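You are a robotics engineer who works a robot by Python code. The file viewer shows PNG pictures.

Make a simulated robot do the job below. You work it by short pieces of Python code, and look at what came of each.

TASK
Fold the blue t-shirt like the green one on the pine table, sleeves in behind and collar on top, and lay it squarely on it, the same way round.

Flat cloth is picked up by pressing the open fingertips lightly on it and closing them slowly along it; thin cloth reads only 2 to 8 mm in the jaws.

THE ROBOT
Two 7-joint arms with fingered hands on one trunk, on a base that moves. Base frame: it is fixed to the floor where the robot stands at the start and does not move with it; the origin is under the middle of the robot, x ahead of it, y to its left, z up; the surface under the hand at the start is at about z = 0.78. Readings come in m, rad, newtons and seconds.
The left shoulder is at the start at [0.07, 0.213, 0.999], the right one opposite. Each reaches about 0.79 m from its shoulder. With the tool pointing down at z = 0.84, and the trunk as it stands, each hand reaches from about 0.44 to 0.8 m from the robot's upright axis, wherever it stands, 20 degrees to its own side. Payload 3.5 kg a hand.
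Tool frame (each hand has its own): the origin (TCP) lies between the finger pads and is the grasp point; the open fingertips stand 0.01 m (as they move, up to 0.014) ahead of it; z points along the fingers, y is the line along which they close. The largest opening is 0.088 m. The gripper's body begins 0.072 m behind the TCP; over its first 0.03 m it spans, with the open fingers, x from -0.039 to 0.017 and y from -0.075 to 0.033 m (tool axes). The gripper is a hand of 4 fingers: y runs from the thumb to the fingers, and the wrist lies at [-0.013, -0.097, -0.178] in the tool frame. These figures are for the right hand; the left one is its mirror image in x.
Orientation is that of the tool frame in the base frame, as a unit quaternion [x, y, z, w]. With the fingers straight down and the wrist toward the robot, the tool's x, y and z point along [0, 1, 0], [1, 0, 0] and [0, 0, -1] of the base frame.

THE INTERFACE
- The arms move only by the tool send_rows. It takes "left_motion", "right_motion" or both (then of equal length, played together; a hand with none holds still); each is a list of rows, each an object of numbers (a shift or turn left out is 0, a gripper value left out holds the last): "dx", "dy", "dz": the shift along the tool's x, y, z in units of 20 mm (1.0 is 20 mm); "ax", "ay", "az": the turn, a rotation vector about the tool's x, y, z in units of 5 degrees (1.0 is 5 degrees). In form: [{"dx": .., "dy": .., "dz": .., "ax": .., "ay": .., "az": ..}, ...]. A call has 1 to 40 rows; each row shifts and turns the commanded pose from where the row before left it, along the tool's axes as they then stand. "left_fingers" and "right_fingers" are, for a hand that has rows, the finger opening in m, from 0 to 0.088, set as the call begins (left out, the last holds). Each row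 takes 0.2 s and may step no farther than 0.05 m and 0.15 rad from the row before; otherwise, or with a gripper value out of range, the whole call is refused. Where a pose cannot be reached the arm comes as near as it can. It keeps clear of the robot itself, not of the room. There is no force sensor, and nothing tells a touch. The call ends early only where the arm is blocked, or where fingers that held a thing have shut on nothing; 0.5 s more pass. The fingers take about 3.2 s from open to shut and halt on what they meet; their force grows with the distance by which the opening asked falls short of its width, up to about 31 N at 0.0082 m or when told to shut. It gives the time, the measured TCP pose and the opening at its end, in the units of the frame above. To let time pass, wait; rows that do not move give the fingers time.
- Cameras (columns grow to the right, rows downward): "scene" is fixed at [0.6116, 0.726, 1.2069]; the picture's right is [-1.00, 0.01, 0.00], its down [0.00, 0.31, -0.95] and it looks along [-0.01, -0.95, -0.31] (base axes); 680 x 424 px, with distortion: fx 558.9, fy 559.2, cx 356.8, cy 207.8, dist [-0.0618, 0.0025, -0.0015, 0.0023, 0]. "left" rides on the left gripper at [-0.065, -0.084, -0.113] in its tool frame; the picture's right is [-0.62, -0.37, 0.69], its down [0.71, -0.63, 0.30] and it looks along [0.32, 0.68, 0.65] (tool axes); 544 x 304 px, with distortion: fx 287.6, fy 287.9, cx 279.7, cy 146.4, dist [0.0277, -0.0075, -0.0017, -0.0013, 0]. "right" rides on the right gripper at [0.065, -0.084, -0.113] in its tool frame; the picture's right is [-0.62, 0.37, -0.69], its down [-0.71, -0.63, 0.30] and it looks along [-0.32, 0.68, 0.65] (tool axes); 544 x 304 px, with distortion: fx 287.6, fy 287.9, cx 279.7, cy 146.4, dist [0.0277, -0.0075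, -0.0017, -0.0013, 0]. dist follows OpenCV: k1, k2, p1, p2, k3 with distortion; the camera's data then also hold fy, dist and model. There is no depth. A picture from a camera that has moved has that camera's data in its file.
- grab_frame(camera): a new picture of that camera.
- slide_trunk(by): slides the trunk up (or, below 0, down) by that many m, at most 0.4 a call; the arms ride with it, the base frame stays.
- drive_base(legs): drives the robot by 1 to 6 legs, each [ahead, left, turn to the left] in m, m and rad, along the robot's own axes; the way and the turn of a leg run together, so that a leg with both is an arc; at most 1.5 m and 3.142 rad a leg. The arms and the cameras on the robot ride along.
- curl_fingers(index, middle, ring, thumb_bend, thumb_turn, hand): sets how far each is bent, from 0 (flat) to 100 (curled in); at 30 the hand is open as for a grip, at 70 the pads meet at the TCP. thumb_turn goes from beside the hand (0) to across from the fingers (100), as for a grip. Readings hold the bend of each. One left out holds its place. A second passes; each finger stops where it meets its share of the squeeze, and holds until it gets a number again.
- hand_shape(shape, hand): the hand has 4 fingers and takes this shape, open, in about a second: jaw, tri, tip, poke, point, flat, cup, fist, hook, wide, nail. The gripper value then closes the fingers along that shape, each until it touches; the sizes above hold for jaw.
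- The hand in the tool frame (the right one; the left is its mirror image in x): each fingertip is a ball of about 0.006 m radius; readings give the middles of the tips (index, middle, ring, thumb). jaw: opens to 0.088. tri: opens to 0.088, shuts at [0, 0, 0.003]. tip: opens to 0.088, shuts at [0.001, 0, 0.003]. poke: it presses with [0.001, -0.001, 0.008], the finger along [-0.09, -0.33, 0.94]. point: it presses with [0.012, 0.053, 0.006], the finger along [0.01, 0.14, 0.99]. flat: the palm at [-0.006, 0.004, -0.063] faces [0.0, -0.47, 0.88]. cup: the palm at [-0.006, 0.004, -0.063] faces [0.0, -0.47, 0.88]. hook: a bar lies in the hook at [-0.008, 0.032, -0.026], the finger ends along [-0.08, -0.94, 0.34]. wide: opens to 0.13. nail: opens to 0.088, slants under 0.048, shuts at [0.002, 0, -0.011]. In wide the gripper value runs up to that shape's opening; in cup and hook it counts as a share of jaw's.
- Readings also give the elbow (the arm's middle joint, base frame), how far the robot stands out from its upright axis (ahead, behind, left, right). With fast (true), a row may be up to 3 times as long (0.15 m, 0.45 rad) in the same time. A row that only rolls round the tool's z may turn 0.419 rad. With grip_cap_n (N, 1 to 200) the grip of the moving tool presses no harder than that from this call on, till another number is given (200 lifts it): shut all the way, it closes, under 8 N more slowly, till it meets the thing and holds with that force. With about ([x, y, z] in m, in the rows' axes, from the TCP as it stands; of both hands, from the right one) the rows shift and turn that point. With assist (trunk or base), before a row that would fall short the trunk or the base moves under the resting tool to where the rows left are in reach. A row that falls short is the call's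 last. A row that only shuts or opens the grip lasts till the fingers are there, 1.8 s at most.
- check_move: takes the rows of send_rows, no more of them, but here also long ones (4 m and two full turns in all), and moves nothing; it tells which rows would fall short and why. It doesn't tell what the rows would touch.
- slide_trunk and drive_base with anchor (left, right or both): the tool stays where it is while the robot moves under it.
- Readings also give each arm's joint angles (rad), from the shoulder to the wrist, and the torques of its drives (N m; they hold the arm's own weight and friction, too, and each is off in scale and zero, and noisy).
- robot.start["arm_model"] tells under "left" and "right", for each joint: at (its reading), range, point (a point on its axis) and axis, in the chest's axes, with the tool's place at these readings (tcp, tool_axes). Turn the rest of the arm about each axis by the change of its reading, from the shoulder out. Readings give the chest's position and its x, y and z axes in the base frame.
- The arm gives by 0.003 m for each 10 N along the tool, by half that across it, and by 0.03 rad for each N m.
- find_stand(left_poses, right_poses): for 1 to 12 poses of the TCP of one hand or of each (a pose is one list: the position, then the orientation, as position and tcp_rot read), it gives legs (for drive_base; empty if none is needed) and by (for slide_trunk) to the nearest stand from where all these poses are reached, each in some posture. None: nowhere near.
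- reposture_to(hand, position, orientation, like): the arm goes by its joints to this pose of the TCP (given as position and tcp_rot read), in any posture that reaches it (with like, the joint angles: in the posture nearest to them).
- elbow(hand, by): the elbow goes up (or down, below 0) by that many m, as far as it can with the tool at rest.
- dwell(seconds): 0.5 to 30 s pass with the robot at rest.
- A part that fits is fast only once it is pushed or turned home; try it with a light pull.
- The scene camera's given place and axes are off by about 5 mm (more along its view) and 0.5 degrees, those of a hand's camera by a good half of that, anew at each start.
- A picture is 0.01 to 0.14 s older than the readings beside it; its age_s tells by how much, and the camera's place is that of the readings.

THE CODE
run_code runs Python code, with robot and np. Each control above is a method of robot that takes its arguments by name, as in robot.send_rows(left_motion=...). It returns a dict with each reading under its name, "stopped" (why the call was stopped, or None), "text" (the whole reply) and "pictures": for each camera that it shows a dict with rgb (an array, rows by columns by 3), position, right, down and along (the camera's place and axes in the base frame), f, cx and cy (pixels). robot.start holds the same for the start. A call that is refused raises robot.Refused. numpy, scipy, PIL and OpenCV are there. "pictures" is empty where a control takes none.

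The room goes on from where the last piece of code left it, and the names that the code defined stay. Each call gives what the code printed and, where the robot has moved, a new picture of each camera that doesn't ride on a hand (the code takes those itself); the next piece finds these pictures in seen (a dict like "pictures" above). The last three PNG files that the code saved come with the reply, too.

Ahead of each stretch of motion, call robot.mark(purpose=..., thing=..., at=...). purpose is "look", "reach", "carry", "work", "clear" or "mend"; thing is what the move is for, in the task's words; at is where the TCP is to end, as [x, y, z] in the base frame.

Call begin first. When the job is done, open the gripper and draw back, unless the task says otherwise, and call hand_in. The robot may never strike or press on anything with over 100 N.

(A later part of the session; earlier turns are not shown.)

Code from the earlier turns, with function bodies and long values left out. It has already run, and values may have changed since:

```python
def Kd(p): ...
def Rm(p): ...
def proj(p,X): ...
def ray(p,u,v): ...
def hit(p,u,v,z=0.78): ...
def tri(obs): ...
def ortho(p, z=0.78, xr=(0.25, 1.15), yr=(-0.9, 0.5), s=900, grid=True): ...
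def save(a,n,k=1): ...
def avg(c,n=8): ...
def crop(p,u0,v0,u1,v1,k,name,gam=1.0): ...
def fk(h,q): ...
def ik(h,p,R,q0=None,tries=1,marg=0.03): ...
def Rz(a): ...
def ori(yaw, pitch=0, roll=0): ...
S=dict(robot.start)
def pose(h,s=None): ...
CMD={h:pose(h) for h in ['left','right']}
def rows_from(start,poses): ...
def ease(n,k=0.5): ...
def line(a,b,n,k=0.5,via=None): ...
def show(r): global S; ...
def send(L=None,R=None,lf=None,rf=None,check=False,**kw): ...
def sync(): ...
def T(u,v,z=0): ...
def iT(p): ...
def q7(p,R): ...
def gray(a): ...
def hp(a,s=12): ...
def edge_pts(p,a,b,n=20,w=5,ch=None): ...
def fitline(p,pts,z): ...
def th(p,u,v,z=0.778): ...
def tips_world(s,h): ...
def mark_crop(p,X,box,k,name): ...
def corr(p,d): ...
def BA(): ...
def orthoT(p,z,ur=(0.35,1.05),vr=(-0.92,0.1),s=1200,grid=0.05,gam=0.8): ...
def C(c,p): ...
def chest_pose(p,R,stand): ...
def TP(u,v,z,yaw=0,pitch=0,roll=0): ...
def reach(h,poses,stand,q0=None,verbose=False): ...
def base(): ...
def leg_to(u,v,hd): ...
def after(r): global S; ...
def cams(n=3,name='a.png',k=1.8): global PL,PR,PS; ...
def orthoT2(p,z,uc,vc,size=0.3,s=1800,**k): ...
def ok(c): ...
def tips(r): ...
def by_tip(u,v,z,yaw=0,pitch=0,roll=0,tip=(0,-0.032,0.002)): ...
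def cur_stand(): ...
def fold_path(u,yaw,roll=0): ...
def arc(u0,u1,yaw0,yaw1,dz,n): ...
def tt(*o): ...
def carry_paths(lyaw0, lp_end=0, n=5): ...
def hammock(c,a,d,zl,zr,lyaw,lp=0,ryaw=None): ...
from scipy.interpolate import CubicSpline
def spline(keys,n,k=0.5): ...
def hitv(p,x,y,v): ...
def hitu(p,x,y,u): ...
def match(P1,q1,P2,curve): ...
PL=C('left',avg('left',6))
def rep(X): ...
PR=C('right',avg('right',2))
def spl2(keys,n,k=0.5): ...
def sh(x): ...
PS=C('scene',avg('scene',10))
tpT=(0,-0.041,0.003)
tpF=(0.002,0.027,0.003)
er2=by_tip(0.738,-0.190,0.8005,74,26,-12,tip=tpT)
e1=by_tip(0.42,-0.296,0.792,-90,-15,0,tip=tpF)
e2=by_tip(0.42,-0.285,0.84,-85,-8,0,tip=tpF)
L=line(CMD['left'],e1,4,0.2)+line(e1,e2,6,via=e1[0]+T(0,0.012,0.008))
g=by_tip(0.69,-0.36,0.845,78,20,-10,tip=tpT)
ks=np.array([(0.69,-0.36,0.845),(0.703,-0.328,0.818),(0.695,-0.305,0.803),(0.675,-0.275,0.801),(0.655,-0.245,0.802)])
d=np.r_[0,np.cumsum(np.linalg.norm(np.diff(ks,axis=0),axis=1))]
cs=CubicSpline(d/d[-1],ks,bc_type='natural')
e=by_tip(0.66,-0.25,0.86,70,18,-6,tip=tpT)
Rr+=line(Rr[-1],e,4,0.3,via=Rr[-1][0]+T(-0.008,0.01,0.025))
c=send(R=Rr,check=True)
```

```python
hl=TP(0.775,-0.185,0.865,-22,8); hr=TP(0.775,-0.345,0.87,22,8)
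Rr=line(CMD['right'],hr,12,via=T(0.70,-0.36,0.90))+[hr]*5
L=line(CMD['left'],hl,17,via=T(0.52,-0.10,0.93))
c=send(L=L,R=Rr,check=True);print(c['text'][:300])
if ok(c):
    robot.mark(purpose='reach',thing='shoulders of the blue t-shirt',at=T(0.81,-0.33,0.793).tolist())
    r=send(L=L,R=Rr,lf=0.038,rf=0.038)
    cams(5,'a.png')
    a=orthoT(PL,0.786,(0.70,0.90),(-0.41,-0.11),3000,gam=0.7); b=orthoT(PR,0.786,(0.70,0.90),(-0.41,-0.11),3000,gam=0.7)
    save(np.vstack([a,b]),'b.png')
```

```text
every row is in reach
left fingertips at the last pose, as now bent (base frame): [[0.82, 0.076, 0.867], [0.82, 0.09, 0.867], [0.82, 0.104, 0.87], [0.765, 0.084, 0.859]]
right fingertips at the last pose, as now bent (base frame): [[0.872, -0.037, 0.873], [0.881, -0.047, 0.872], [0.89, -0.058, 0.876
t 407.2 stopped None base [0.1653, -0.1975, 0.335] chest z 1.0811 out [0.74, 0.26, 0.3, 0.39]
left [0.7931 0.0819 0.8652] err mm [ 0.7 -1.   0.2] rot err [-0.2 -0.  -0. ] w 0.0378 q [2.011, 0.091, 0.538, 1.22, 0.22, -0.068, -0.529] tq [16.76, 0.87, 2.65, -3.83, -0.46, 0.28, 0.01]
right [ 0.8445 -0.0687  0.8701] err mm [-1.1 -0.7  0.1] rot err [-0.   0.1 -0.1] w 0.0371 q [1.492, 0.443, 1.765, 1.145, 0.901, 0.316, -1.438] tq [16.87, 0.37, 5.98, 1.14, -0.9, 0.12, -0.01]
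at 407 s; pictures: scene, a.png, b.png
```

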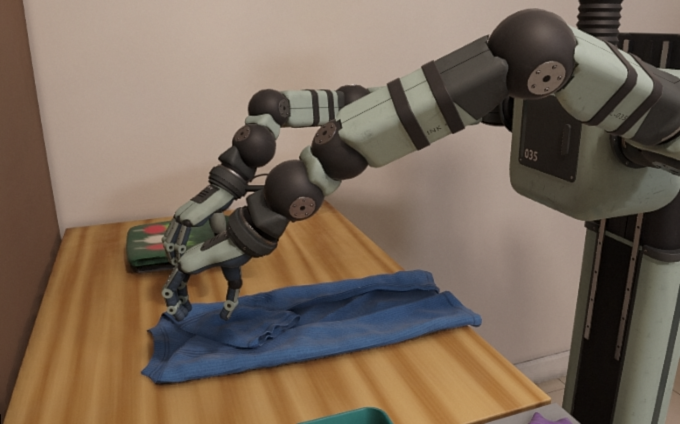

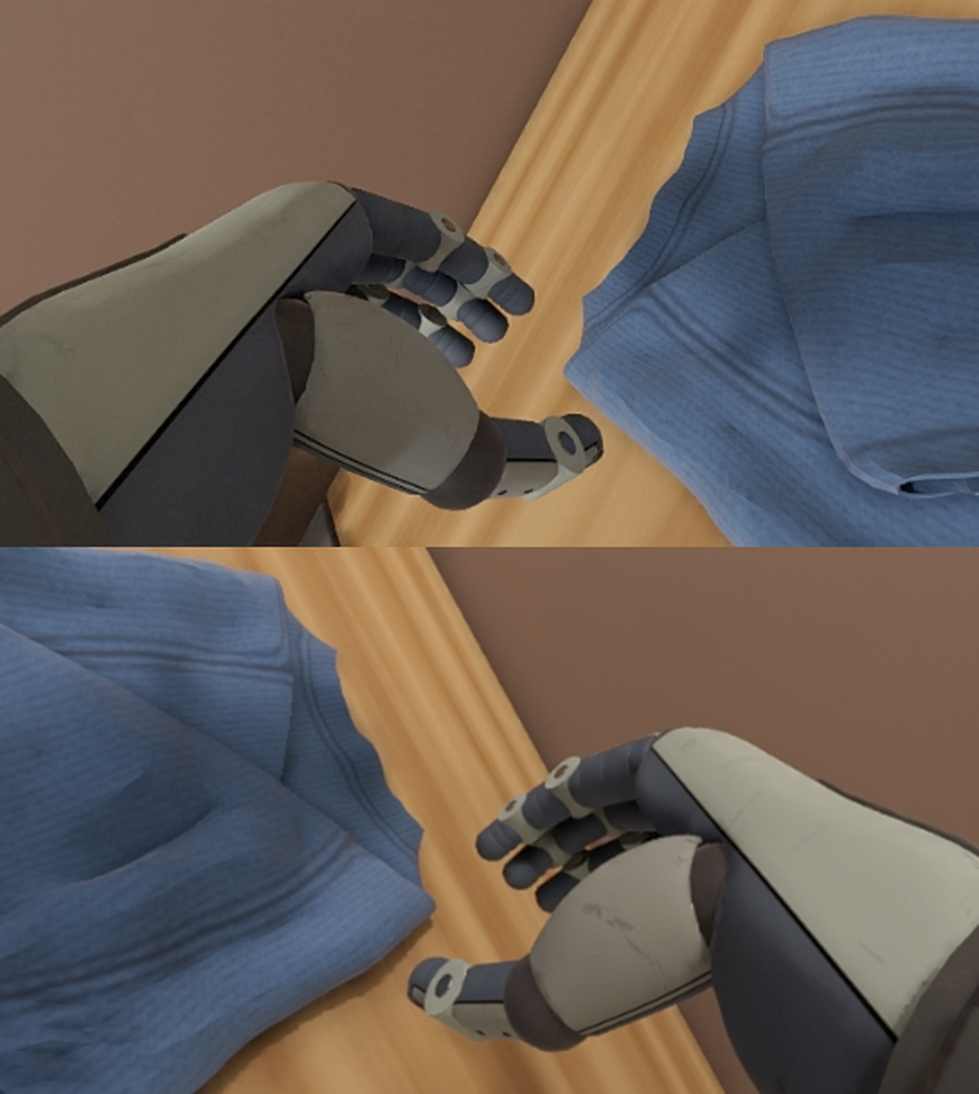

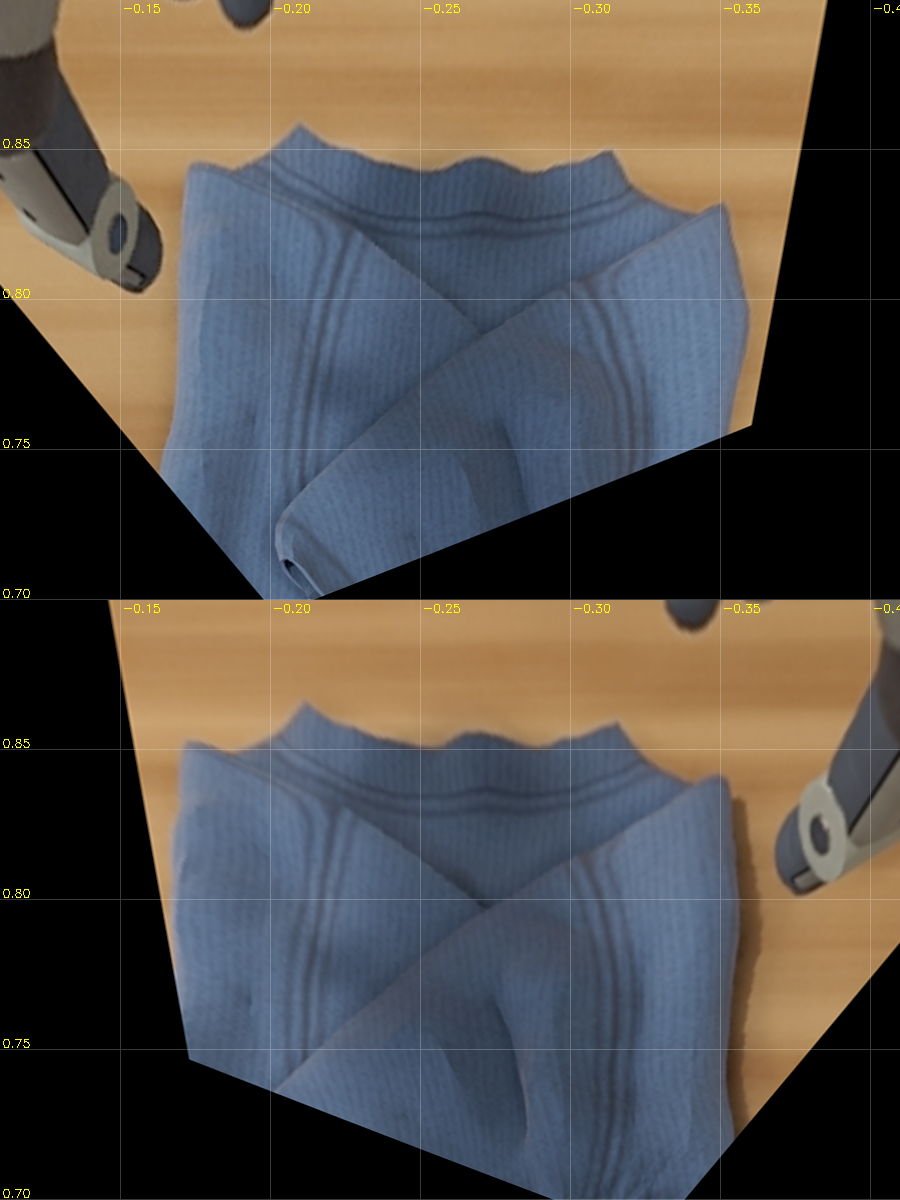

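```python
pl=TP(0.807,-0.193,0.7855,-22,2); pr=TP(0.803,-0.331,0.7915,22,2)
L=line(CMD['left'],pl,8,via=pl[0]+[0,0,0.04]); Rr=line(CMD['right'],pr,8,via=pr[0]+[0,0,0.04])
KL=[(0.79,-0.187,0.786,-22,2,0),(0.772,-0.187,0.855,-22,2,0),(0.70,-0.187,0.92,-24,0,0),(0.605,-0.188,0.935,-27,-3,0),(0.515,-0.189,0.897,-30,-6,0),(0.462,-0.19,0.84,-33,-8,0),(0.449,-0.19,0.806,-34,-8,0)]
KR=[(0.786,-0.337,0.792,22,2,0),(0.769,-0.337,0.86,22,2,0),(0.70,-0.338,0.924,24,0,0),(0.607,-0.339,0.939,27,-3,0),(0.519,-0.34,0.901,30,-6,0),(0.467,-0.341,0.844,33,-8,0),(0.455,-0.341,0.81,34,-8,0)]
sl=TP(0.355,-0.18,0.803,-36,-15); sr=TP(0.36,-0.35,0.807,36,-15)
LL=spl2(KL,20);RR=spl2(KR,20)
c=send(L=L+LL+line(LL[-1],sl,6),R=Rr+RR+line(RR[-1],sr,6),check=True);print(c['text'][:700])
```

```text
left hand would fall short: row 32, 33, 34 (row 32: joint 4 at its end (1 is at the shoulder); short by 0.012 m and 0.017 rad; the last pose is in reach with the trunk moved by 0.1 m; with assist the robot looks for a place from which the rows are in reach)
right hand would fall short: row 31, 32, 33, 34 (row 31: joint 4 at its end (1 is at the shoulder); short by 0.014 m and 0.017 rad; the last pose is in reach with the trunk moved by 0.1 m; with assist the robot looks for a place from which the rows are in reach)
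left fingertips at the last pose, as now bent (base frame): [[0.416, -0.064, 0.796], [0.42, -0.051, 0.796], [0.425, -0.038, 0.799], [0.371, -0.046, 0.81]]
right fingertips at the
at 407 s; pictures: scene
```

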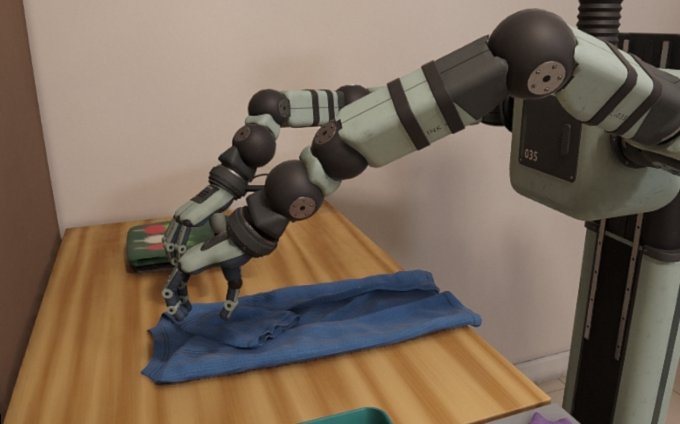

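```python
r=send(L=L,R=Rr); tips(r)
for h in CMD: print([iT(t).round(4).tolist() for t in tips_world(S,h)])
cams(3,'a.png')
```

```text
t 409.3 stopped None base [0.1653, -0.1975, 0.335] chest z 1.0812 out [0.78, 0.26, 0.27, 0.28]
left [0.826  0.0851 0.7879] err mm [ 0.7 -0.9  2.4] rot err [-0.2 -0.  -0.2] w 0.0378 q [1.663, -0.084, 0.464, 0.635, 0.211, -0.358, -0.553] tq [15.45, 0.33, 1.09, -3.63, -0.38, 0.05, -0.06]
right [ 0.8671 -0.0446  0.7947] err mm [-0.3  0.9  3.2] rot err [0.2 0.1 0.1] w 0.0374 q [1.454, 0.124, 1.614, 0.531, 0.801, 0.072, -1.611] tq [15.63, -0.6, 2.34, 0.37, -0.25, -0.09, 0.01]
left tips z tool [0.0026, 0.0025, -0.0006, 0.002] y [0.0255, 0.025, 0.0244, -0.0242] bend [53.0, 53.0, 53.0, 53.0, 100.0]
right tips z tool [0.0031, 0.003, 0.0003, 0.0017] y [0.025, 0.0248, 0.0258, -0.0245] bend [53.0, 53.0, 53.0, 53.0, 100.0]
[[0.8292, -0.2083, 0.7862], [0.8339, -0.1953, 0.7863], [0.8384, -0.1825, 0.7893], [0.785, -0.1851, 0.785]]
[[0.8243, -0.3157, 0.7925], [0.8296, -0.3292, 0.7926], [0.8355, -0.3415, 0.7953], [0.7804, -0.3393, 0.7921]]
at 409 s; pictures: scene, a.png
```

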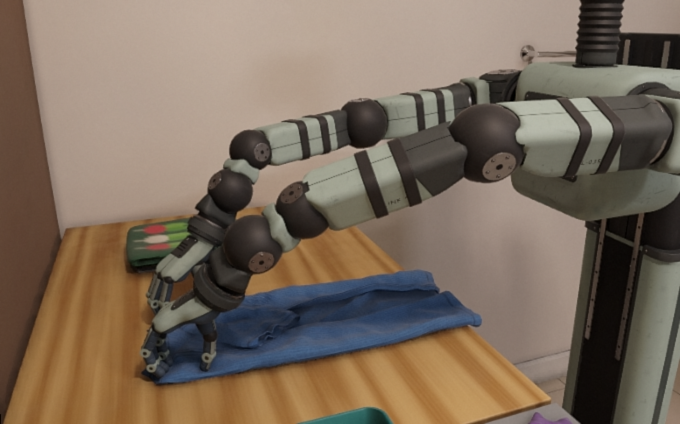

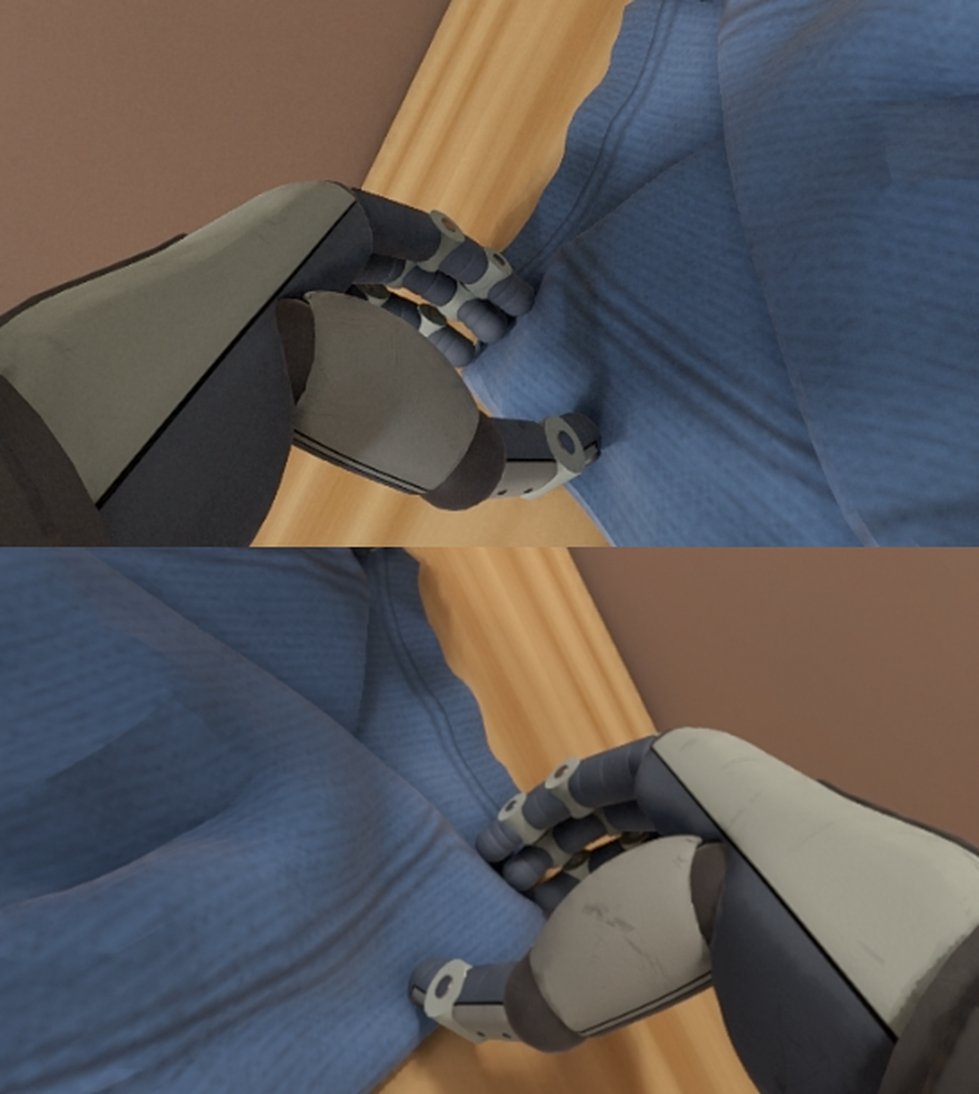

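```python
robot.mark(purpose='work',thing='collar half of the blue t-shirt, folded over the hem half',at=T(0.455,-0.338,0.81).tolist())
cl=TP(0.790,-0.192,0.7852,-20,0); cr=TP(0.786,-0.332,0.7918,20,0)
L=line(CMD['left'],cl,7,0)+[cl]*2; Rr=line(CMD['right'],cr,7,0)+[cr]*2
r=send(L=L,R=Rr,lf=0,rf=0); tips(r)
gl=TP(0.778,-0.191,0.84,-22,2); gr=TP(0.775,-0.333,0.845,22,2)
r=send(L=line(CMD['left'],gl,5,via=T(0.789,-0.192,0.815)),R=line(CMD['right'],gr,5,via=T(0.785,-0.332,0.82))); tips(r)
cams(3,'a.png')
```

```text
t 411.6 stopped None base [0.1653, -0.1975, 0.335] chest z 1.0805 out [0.74, 0.26, 0.27, 0.31]
left [0.8103 0.0804 0.7887] err mm [ 1.4 -0.9  3.5] rot err [ 0.2 -0.  -0. ] w 0.0 q [1.737, -0.068, 0.478, 0.789, 0.264, -0.297, -0.517] tq [14.94, 0.86, 0.91, -2.7, 0.07, -0.08, -0.1]
right [ 0.8509 -0.0508  0.7949] err mm [-0.8  1.3  3.1] rot err [ 0.1 -0.  -0.1] w 0.0 q [1.431, 0.197, 1.709, 0.707, 0.874, 0.227, -1.56] tq [14.99, 0.29, 2.91, 0.27, -0.09, 0.02, -0.07]
left tips z tool [0.0032, 0.004, 0.0008, 0.0034] y [0.0023, 0.0031, -0.0007, -0.0109] bend [69.0, 71.0, 72.0, 69.0, 100.0]
right tips z tool [0.0029, 0.0049, 0.0008, 0.0026] y [0.0024, 0.0036, 0.0011, -0.0101] bend [70.0, 70.0, 71.0, 69.0, 100.0]
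t 413.3 stopped None base [0.1653, -0.1975, 0.335] chest z 1.0803 out [0.73, 0.26, 0.28, 0.35]
left [0.7979 0.0778 0.8408] err mm [ 0.6 -0.5  0.8] rot err [-0.2  0.3  0.3] w 0.0 q [1.927, 0.005, 0.51, 1.037, 0.26, -0.237, -0.508] tq [16.75, 0.44, 2.07, -4.75, -0.31, 0.26, -0.07]
right [ 0.8409 -0.0568  0.8459] err mm [-0.7 -0.1  0.9] rot err [-0.   0.4 -0.3] w 0.0 q [1.501, 0.311, 1.74, 0.934, 0.969, 0.262, -1.468] tq [18.08, -0.47, 5.2, 0.59, -0.75, 0.05, -0.08]
left tips z tool [0.0044, 0.004, 0.0008, 0.0027] y [0.0037, 0.0031, -0.0007, -0.0084] bend [69.0, 71.0, 72.0, 68.0, 100.0]
right tips z tool [0.0032, 0.005, 0.0, 0.0026] y [0.0018, 0.0038, -0.0026, -0.0101] bend [70.0, 70.0, 72.0, 69.0, 100.0]
at 414 s; pictures: scene, a.png
```

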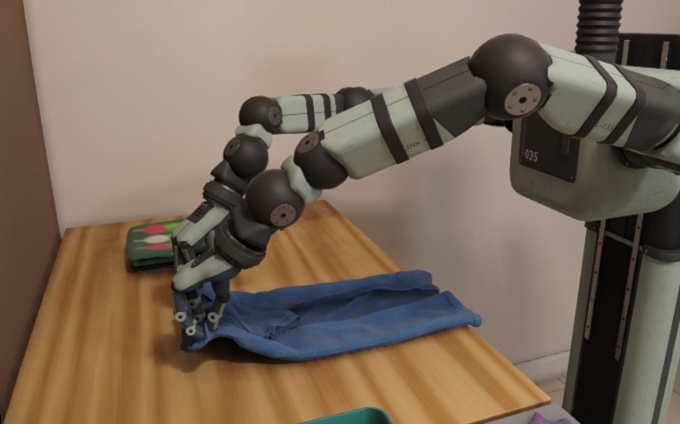

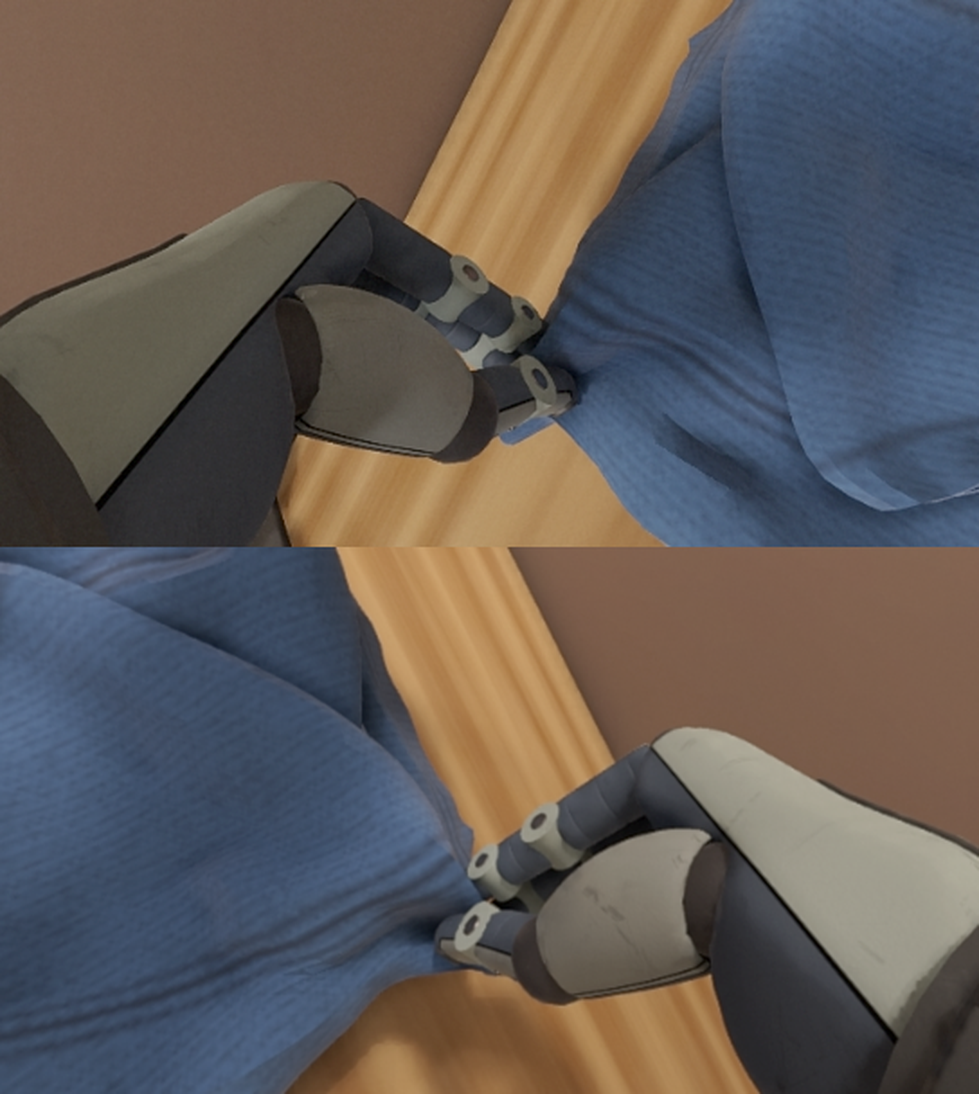

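```python
KL=[(0.778,-0.191,0.84,-22,2,0),(0.71,-0.191,0.912,-24,0,0),(0.61,-0.192,0.932,-27,-3,0),(0.517,-0.193,0.896,-30,-6,0),(0.463,-0.194,0.84,-32,-8,0),(0.450,-0.194,0.808,-33,-8,0)]
KR=[(0.775,-0.333,0.845,22,2,0),(0.709,-0.334,0.916,24,0,0),(0.611,-0.335,0.936,27,-3,0),(0.52,-0.336,0.90,30,-6,0),(0.468,-0.337,0.844,32,-8,0),(0.455,-0.337,0.812,33,-8,0)]
LL=spl2(KL,19);RR=spl2(KR,19)
c=send(L=LL,R=RR,check=True);print(c['text'][:200])
if ok(c):
    r=send(L=LL,R=RR)
    cams(4,'a.png')
    crop(PS,260,230,520,390,4,'b.png',0.6)
```

```text
every row is in reach
left fingertips at the last pose, as now bent (base frame): [[0.49, -0.041, 0.806], [0.494, -0.028, 0.806], [0.494, -0.011, 0.809], [0.48, -0.034, 0.808]]
right fingertips at the
t 418.3 stopped None base [0.1653, -0.1975, 0.335] chest z 1.0812 out [0.42, 0.26, 0.3, 0.45]
left [ 0.4889 -0.0354  0.8103] err mm [ 0.  -1.9  2.3] rot err [-0.1  0.3  0.2] w 0.0 q [2.307, 0.098, 0.648, 2.377, 0.419, 0.428, -0.215] tq [10.22, 1.33, 2.21, -1.06, -0.09, 0.16, -0.06]
right [ 0.5404 -0.1664  0.8126] err mm [-0.7  0.3  0.6] rot err [0.1 0.2 0.1] w 0.0 q [1.73, 0.691, 1.339, 2.412, 1.155, 0.469, -0.503] tq [10.3, -0.74, 4.52, -0.15, -0.2, 0.28, -0.08]
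at 422 s; pictures: scene, a.png, b.png
```

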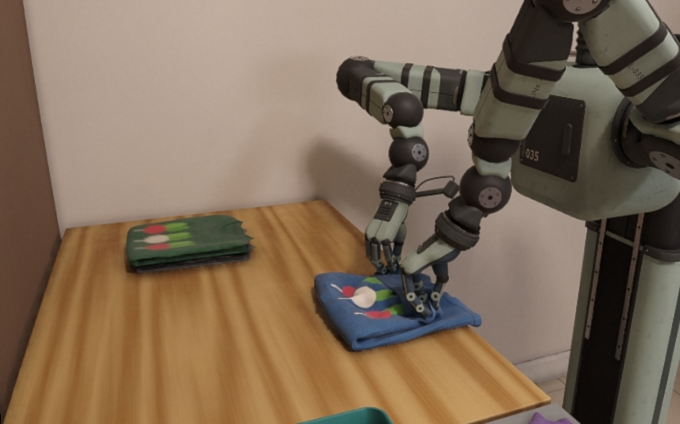

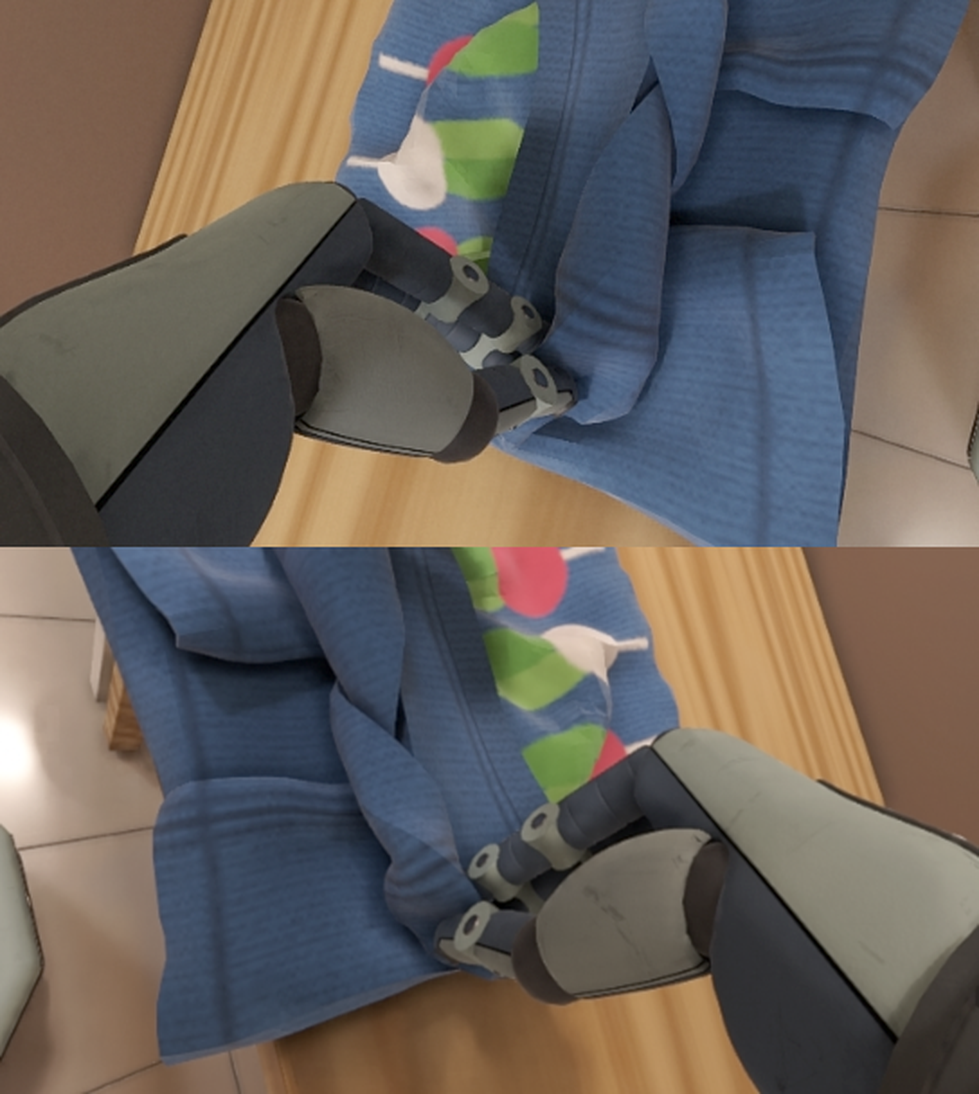

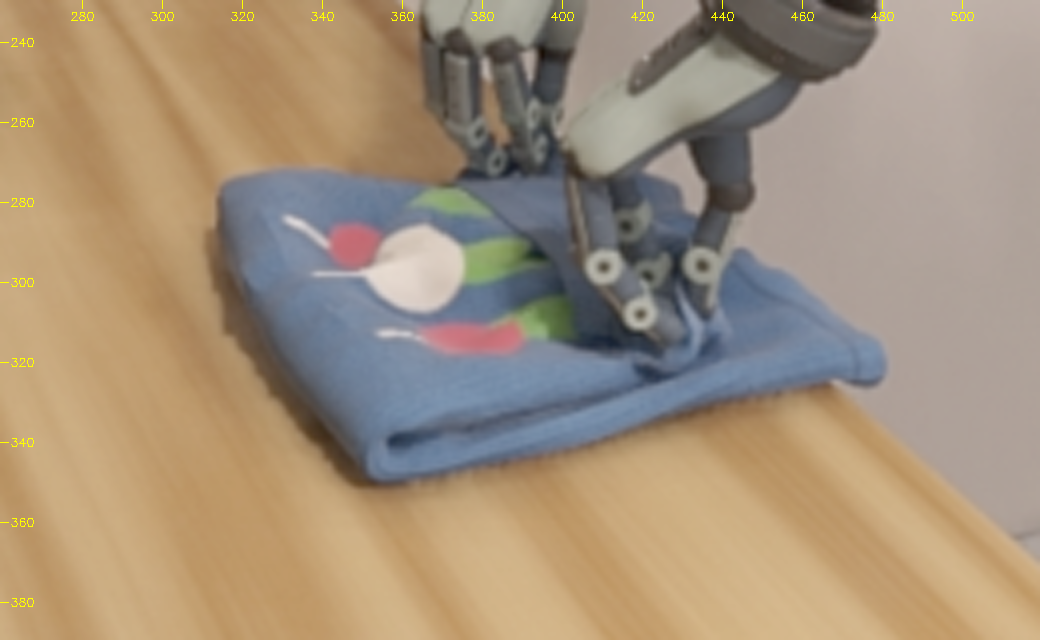

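```python
for q,z in [((350,345),0.785),((314,283),0.79),((330,312),0.79),((419,322),0.80),((403,313),0.80),((384,283),0.80)]: print(q,iT(hit(PS,*q,z)).round(3))
print('hem L flap',tt((PL,452,129),(PR,99,56)),'hem R flap',tt((PL,496,72),(PR,88,152)))
a=orthoT(PL,0.79,(0.33,0.65),(-0.41,-0.11),2200,gam=0.7); b=orthoT(PR,0.79,(0.33,0.65),(-0.41,-0.11),2200,gam=0.7)
save(np.hstack([a,b]),'b.png')
cl,cr=CMD['left'],CMD['right']
r=robot.slide_trunk(by=0.13,anchor='both'); after(r)
print((pose('left')[0]-cl[0]).round(4),(pose('right')[0]-cr[0]).round(4))
```

```text
(350, 345) [ 0.588 -0.167  0.785]
(314, 283) [ 0.583 -0.368  0.79 ]
(330, 312) [ 0.588 -0.26   0.79 ]
(419, 322) [ 0.481 -0.168  0.8  ]
(403, 313) [ 0.491 -0.201  0.8  ]
(384, 283) [ 0.477 -0.307  0.8  ]
hem L flap (array([ 0.3978, -0.2498,  0.7865]), array([0.0034, 0.0034])) hem R flap (array([ 0.39  , -0.2891,  0.758 ]), array([0.0022, 0.0022]))
t 424.8 stopped None base [0.1653, -0.1975, 0.335] chest z 1.2117 out [0.43, 0.26, 0.28, 0.46]
left [ 0.4892 -0.0351  0.8094] err mm [0. 0. 0.] rot err [0. 0. 0.] w 0.0 q [1.84, 0.03, 0.49, 2.128, 0.276, 0.691, -0.438] tq [11.94, 0.59, 2.25, 0.52, 0.01, 0.17, -0.04]
right [ 0.5405 -0.1658  0.8121] err mm [0. 0. 0.] rot err [0. 0. 0.] w 0.0 q [1.328, 0.71, 1.197, 2.154, 0.733, 0.768, -1.033] tq [11.12, 1.12, 4.87, 2.32, -0.31, 0.17, 0.01]
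base in table frame [ 0.09  -0.241  0.   ] -0.20591386311742
[ 0.0003 -0.0016  0.0014] [-0.0006  0.0009  0.0001]
at 425 s; pictures: scene, b.png
```

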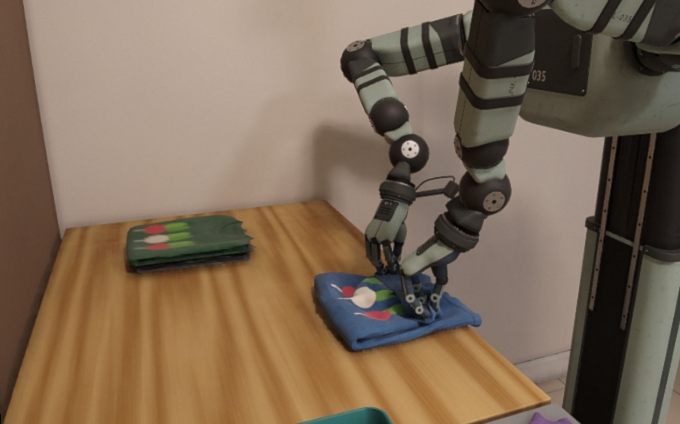

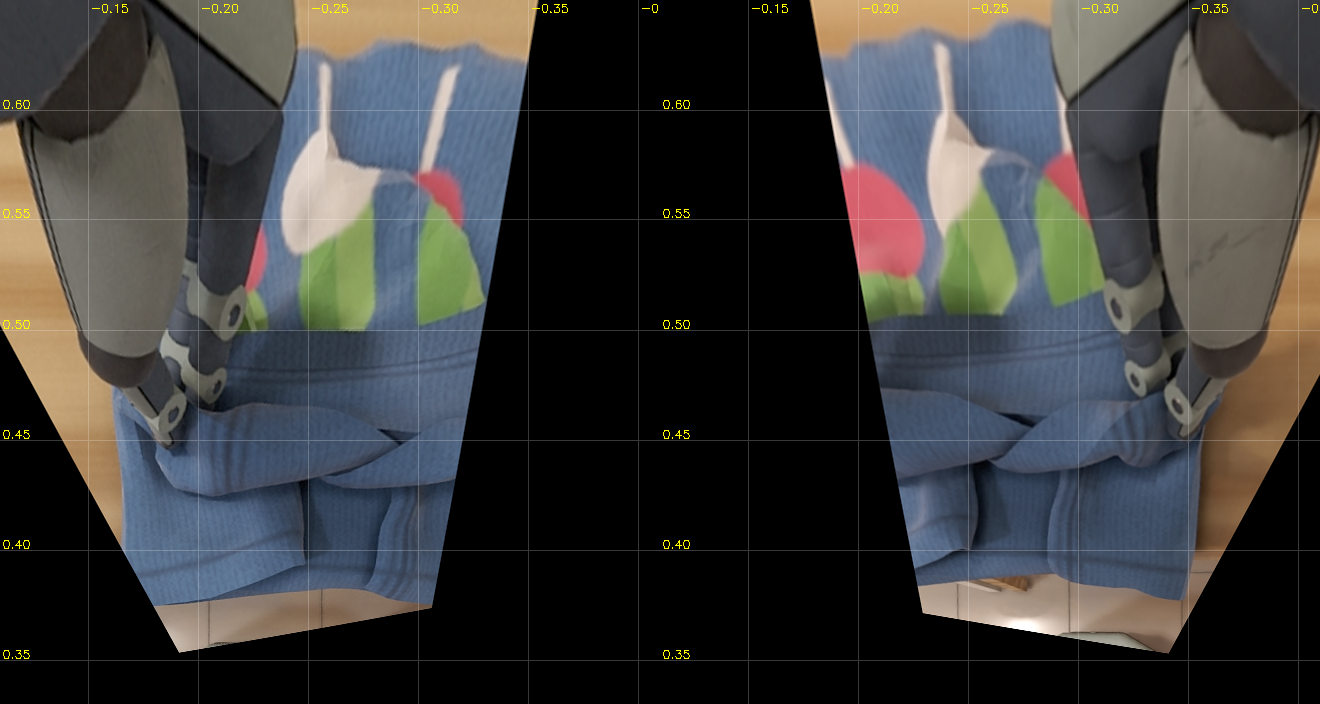

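```python
print('white root',tt((PL,193,90),(PR,360,54)),tt((PL,193,90),(PS,338,298)))
print('right root',tt((PL,211,34),(PS,331,284)))
print('white top',tt((PL,232,64),(PR,322,43)))
PS=C('scene',avg('scene',10))
crop(PS,115,205,265,280,8,'a.png',0.55)
crop(PS,305,255,490,355,6,'b.png',0.55)
save(orthoT(PS,0.815,(0.6,0.95),(-0.8,-0.48),2400,gam=0.6),'c.png')
```

```text
white root (array([ 0.5885, -0.2514,  0.81  ]), array([0.0022, 0.0022])) (array([ 0.5772, -0.2503,  0.8152]), array([0.0015, 0.0015]))
right root (array([ 0.5732, -0.2974,  0.8166]), array([0.0019, 0.0019]))
white top (array([ 0.504 , -0.2607,  0.8367]), array([0.0008, 0.0008]))
at 425 s; pictures: a.png, b.png, c.png
```

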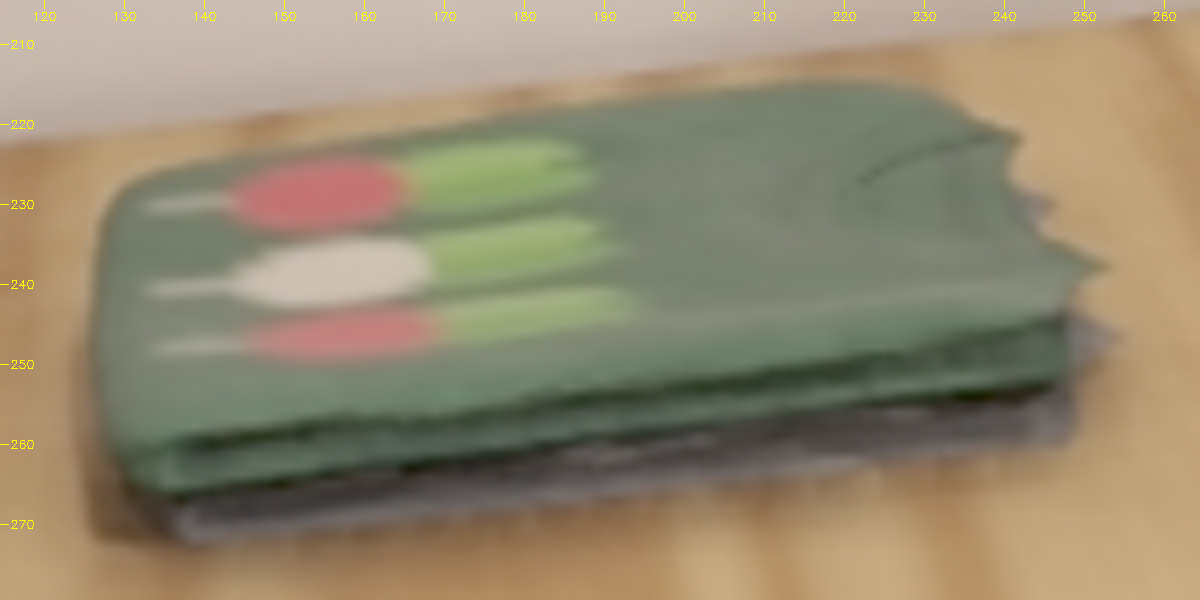

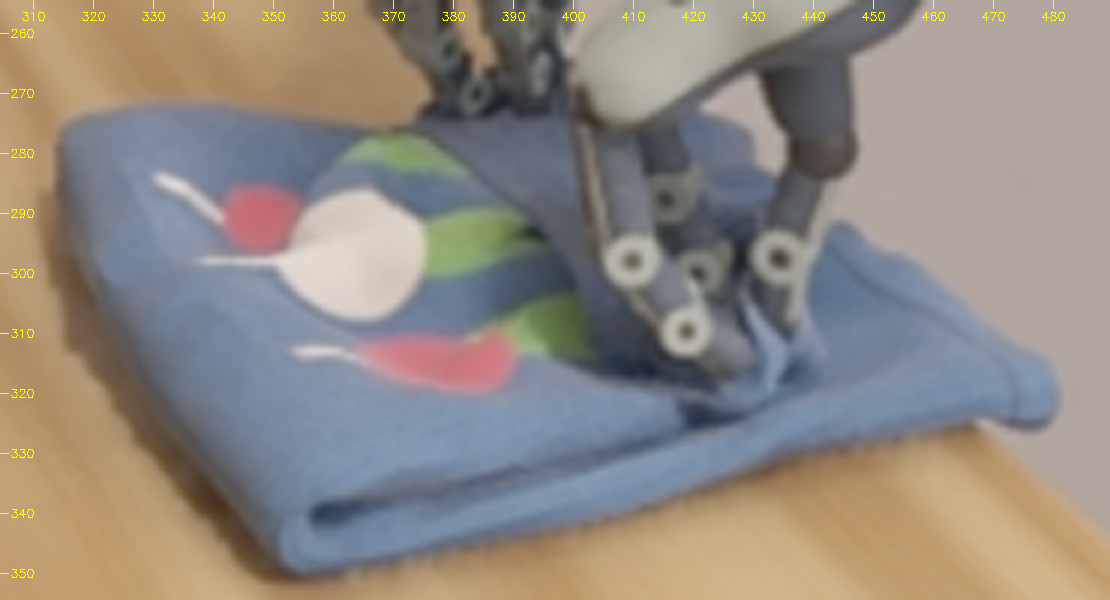

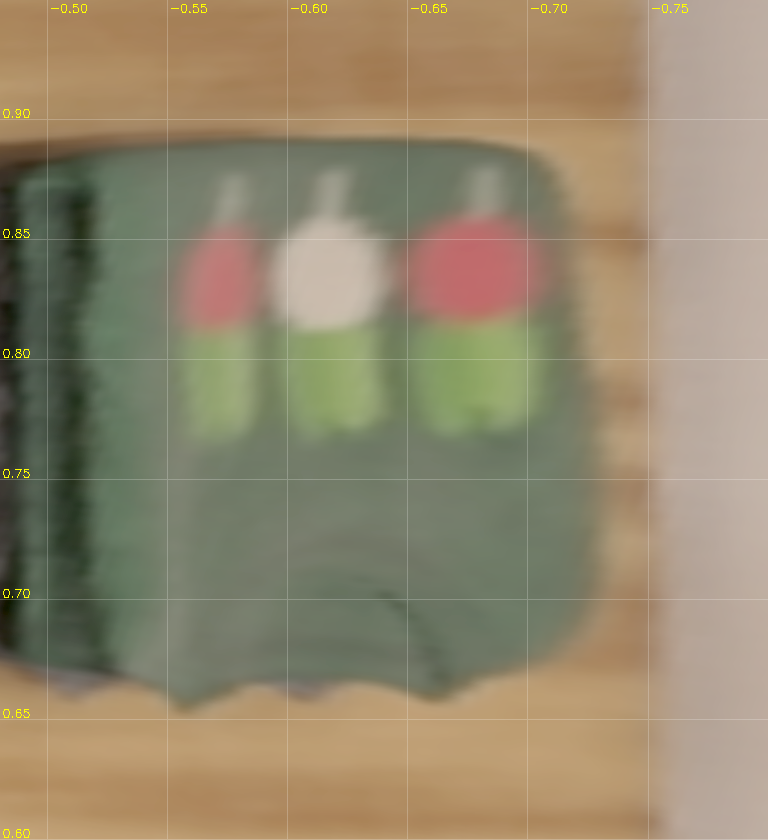

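```python
gl=TP(0.535,-0.193,0.915,-30,-6); gr=TP(0.538,-0.336,0.919,30,-6)
L=line(CMD['left'],gl,10,via=T(0.46,-0.194,0.875)); Rr=line(CMD['right'],gr,10,via=T(0.465,-0.337,0.879))
c=send(L=L,R=Rr,check=True);print(c['text'][:100])
if ok(c):
    robot.mark(purpose='mend',thing='sleeve inside the blue t-shirt',at=gr[0].tolist())
    r=send(L=L,R=Rr)
    cams(5,'a.png')
    crop(PS,290,200,490,360,6,'b.png',0.5)
```

```text
every row is in reach
left fingertips at the last pose, as now bent (base frame): [[0.57, -0.01, 0.9
t 427.8 stopped None base [0.1653, -0.1975, 0.335] chest z 1.2104 out [0.5, 0.26, 0.3, 0.45]
left [ 0.5688 -0.0039  0.9161] err mm [0.1 0.4 1.1] rot err [ 0.2 -0.2 -0.3] w 0.0 q [2.175, 0.131, 0.559, 2.086, 0.332, 0.342, -0.398] tq [12.0, 0.2, 2.68, -1.46, -0.18, 0.38, -0.04]
right [ 0.6189 -0.1392  0.9198] err mm [-0.2 -1.   0.8] rot err [-0.   0.2 -0.1] w 0.0 q [1.63, 0.689, 1.344, 2.086, 1.002, 0.45, -0.806] tq [11.69, -0.24, 5.23, 0.18, -0.41, 0.39, -0.06]
at 428 s; pictures: scene, a.png, b.png
```

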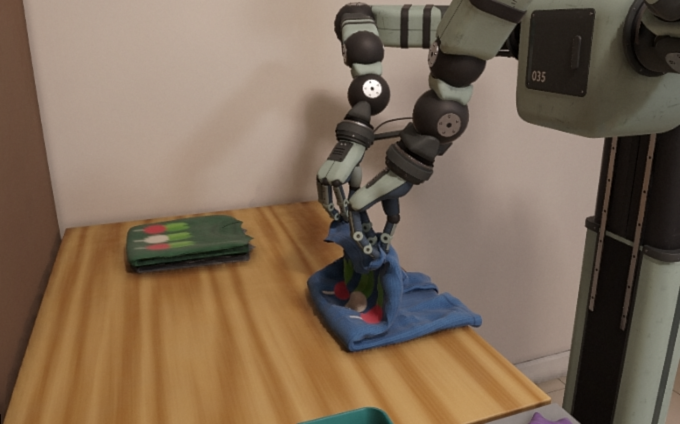

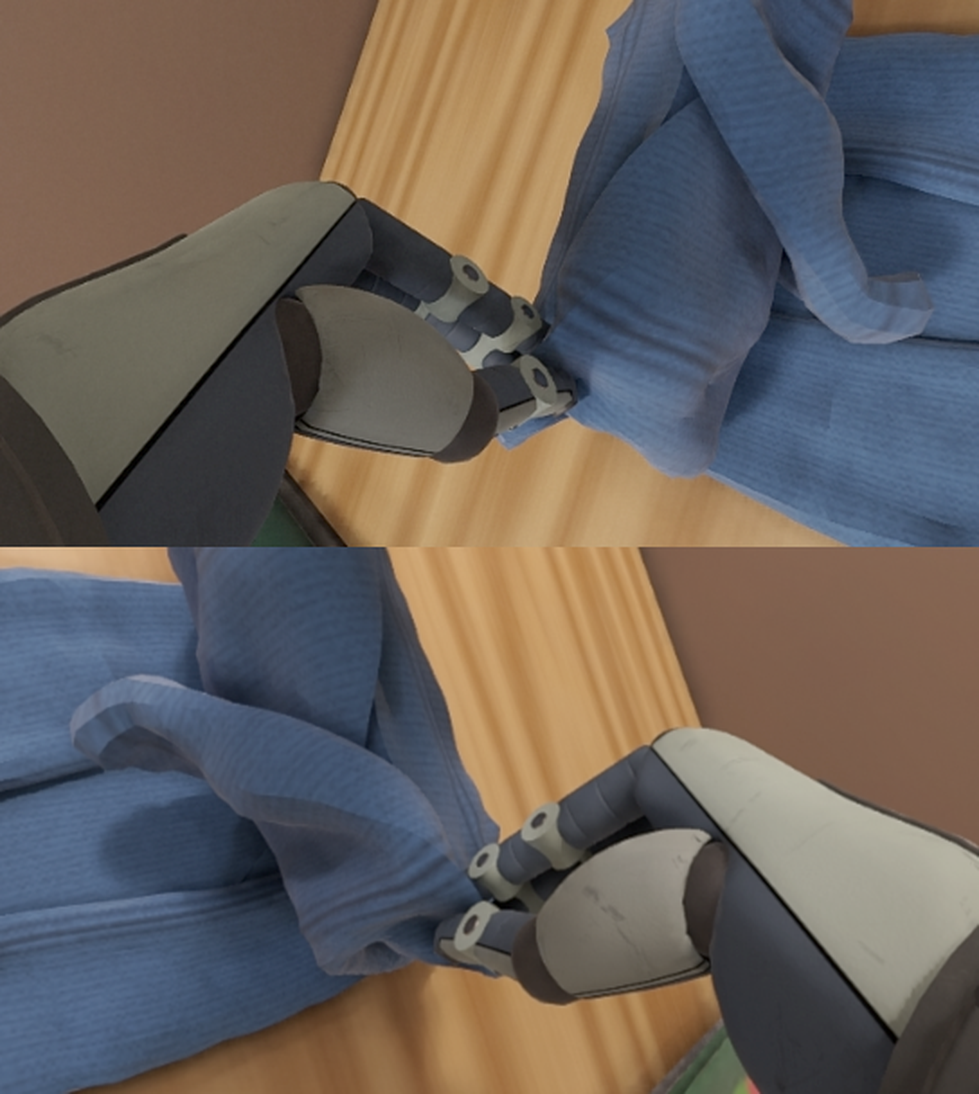

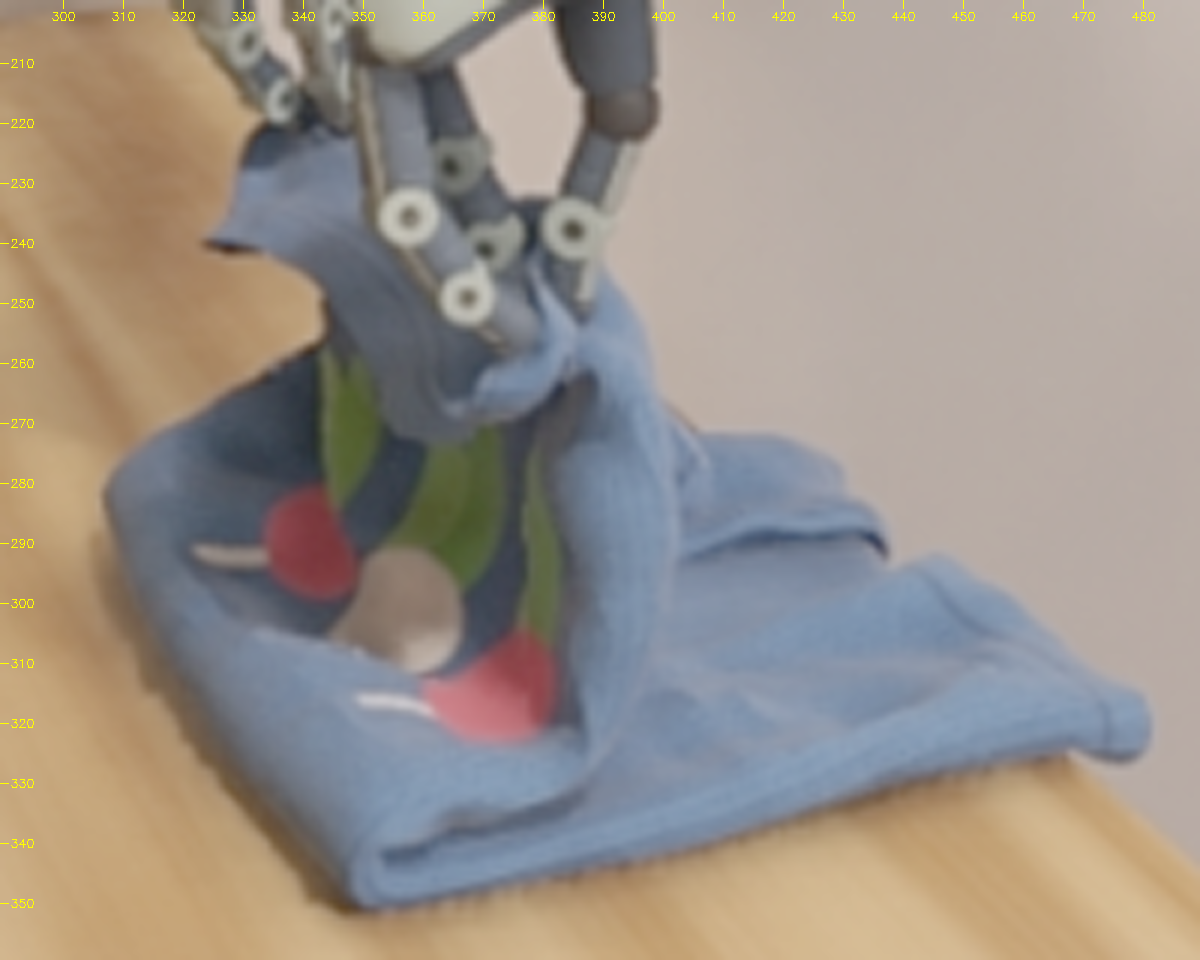

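```python
gl=TP(0.665,-0.192,0.945,-26,-2); gr=TP(0.665,-0.335,0.949,26,-2)
L=line(CMD['left'],gl,9,via=T(0.59,-0.193,0.962)); Rr=line(CMD['right'],gr,9,via=T(0.592,-0.336,0.966))
c=send(L=L,R=Rr,check=True);print(c['text'][:100])
if ok(c):
    r=send(L=L,R=Rr)
    cams(5,'a.png')
    crop(PS,240,180,490,360,5,'b.png',0.5)
```

```text
every row is in reach
left fingertips at the last pose, as now bent (base frame): [[0.693, 0.034, 0.
t 431.4 stopped None base [0.1653, -0.1975, 0.335] chest z 1.2114 out [0.62, 0.26, 0.3, 0.42]
left [0.6908 0.04   0.9461] err mm [-0.2  0.2  1.1] rot err [ 0.3 -0.1 -0.2] w 0.0 q [2.098, 0.126, 0.552, 1.627, 0.297, 0.063, -0.499] tq [14.87, 0.59, 2.9, -3.0, -0.29, 0.32, -0.04]
right [ 0.7384 -0.0959  0.9504] err mm [-0.1 -0.8  1.4] rot err [-0.1 -0.  -0.2] w 0.0 q [1.649, 0.559, 1.382, 1.604, 0.904, 0.278, -1.037] tq [15.41, 0.4, 6.47, -0.67, -0.48, 0.38, 0.01]
at 432 s; pictures: scene, a.png, b.png
```

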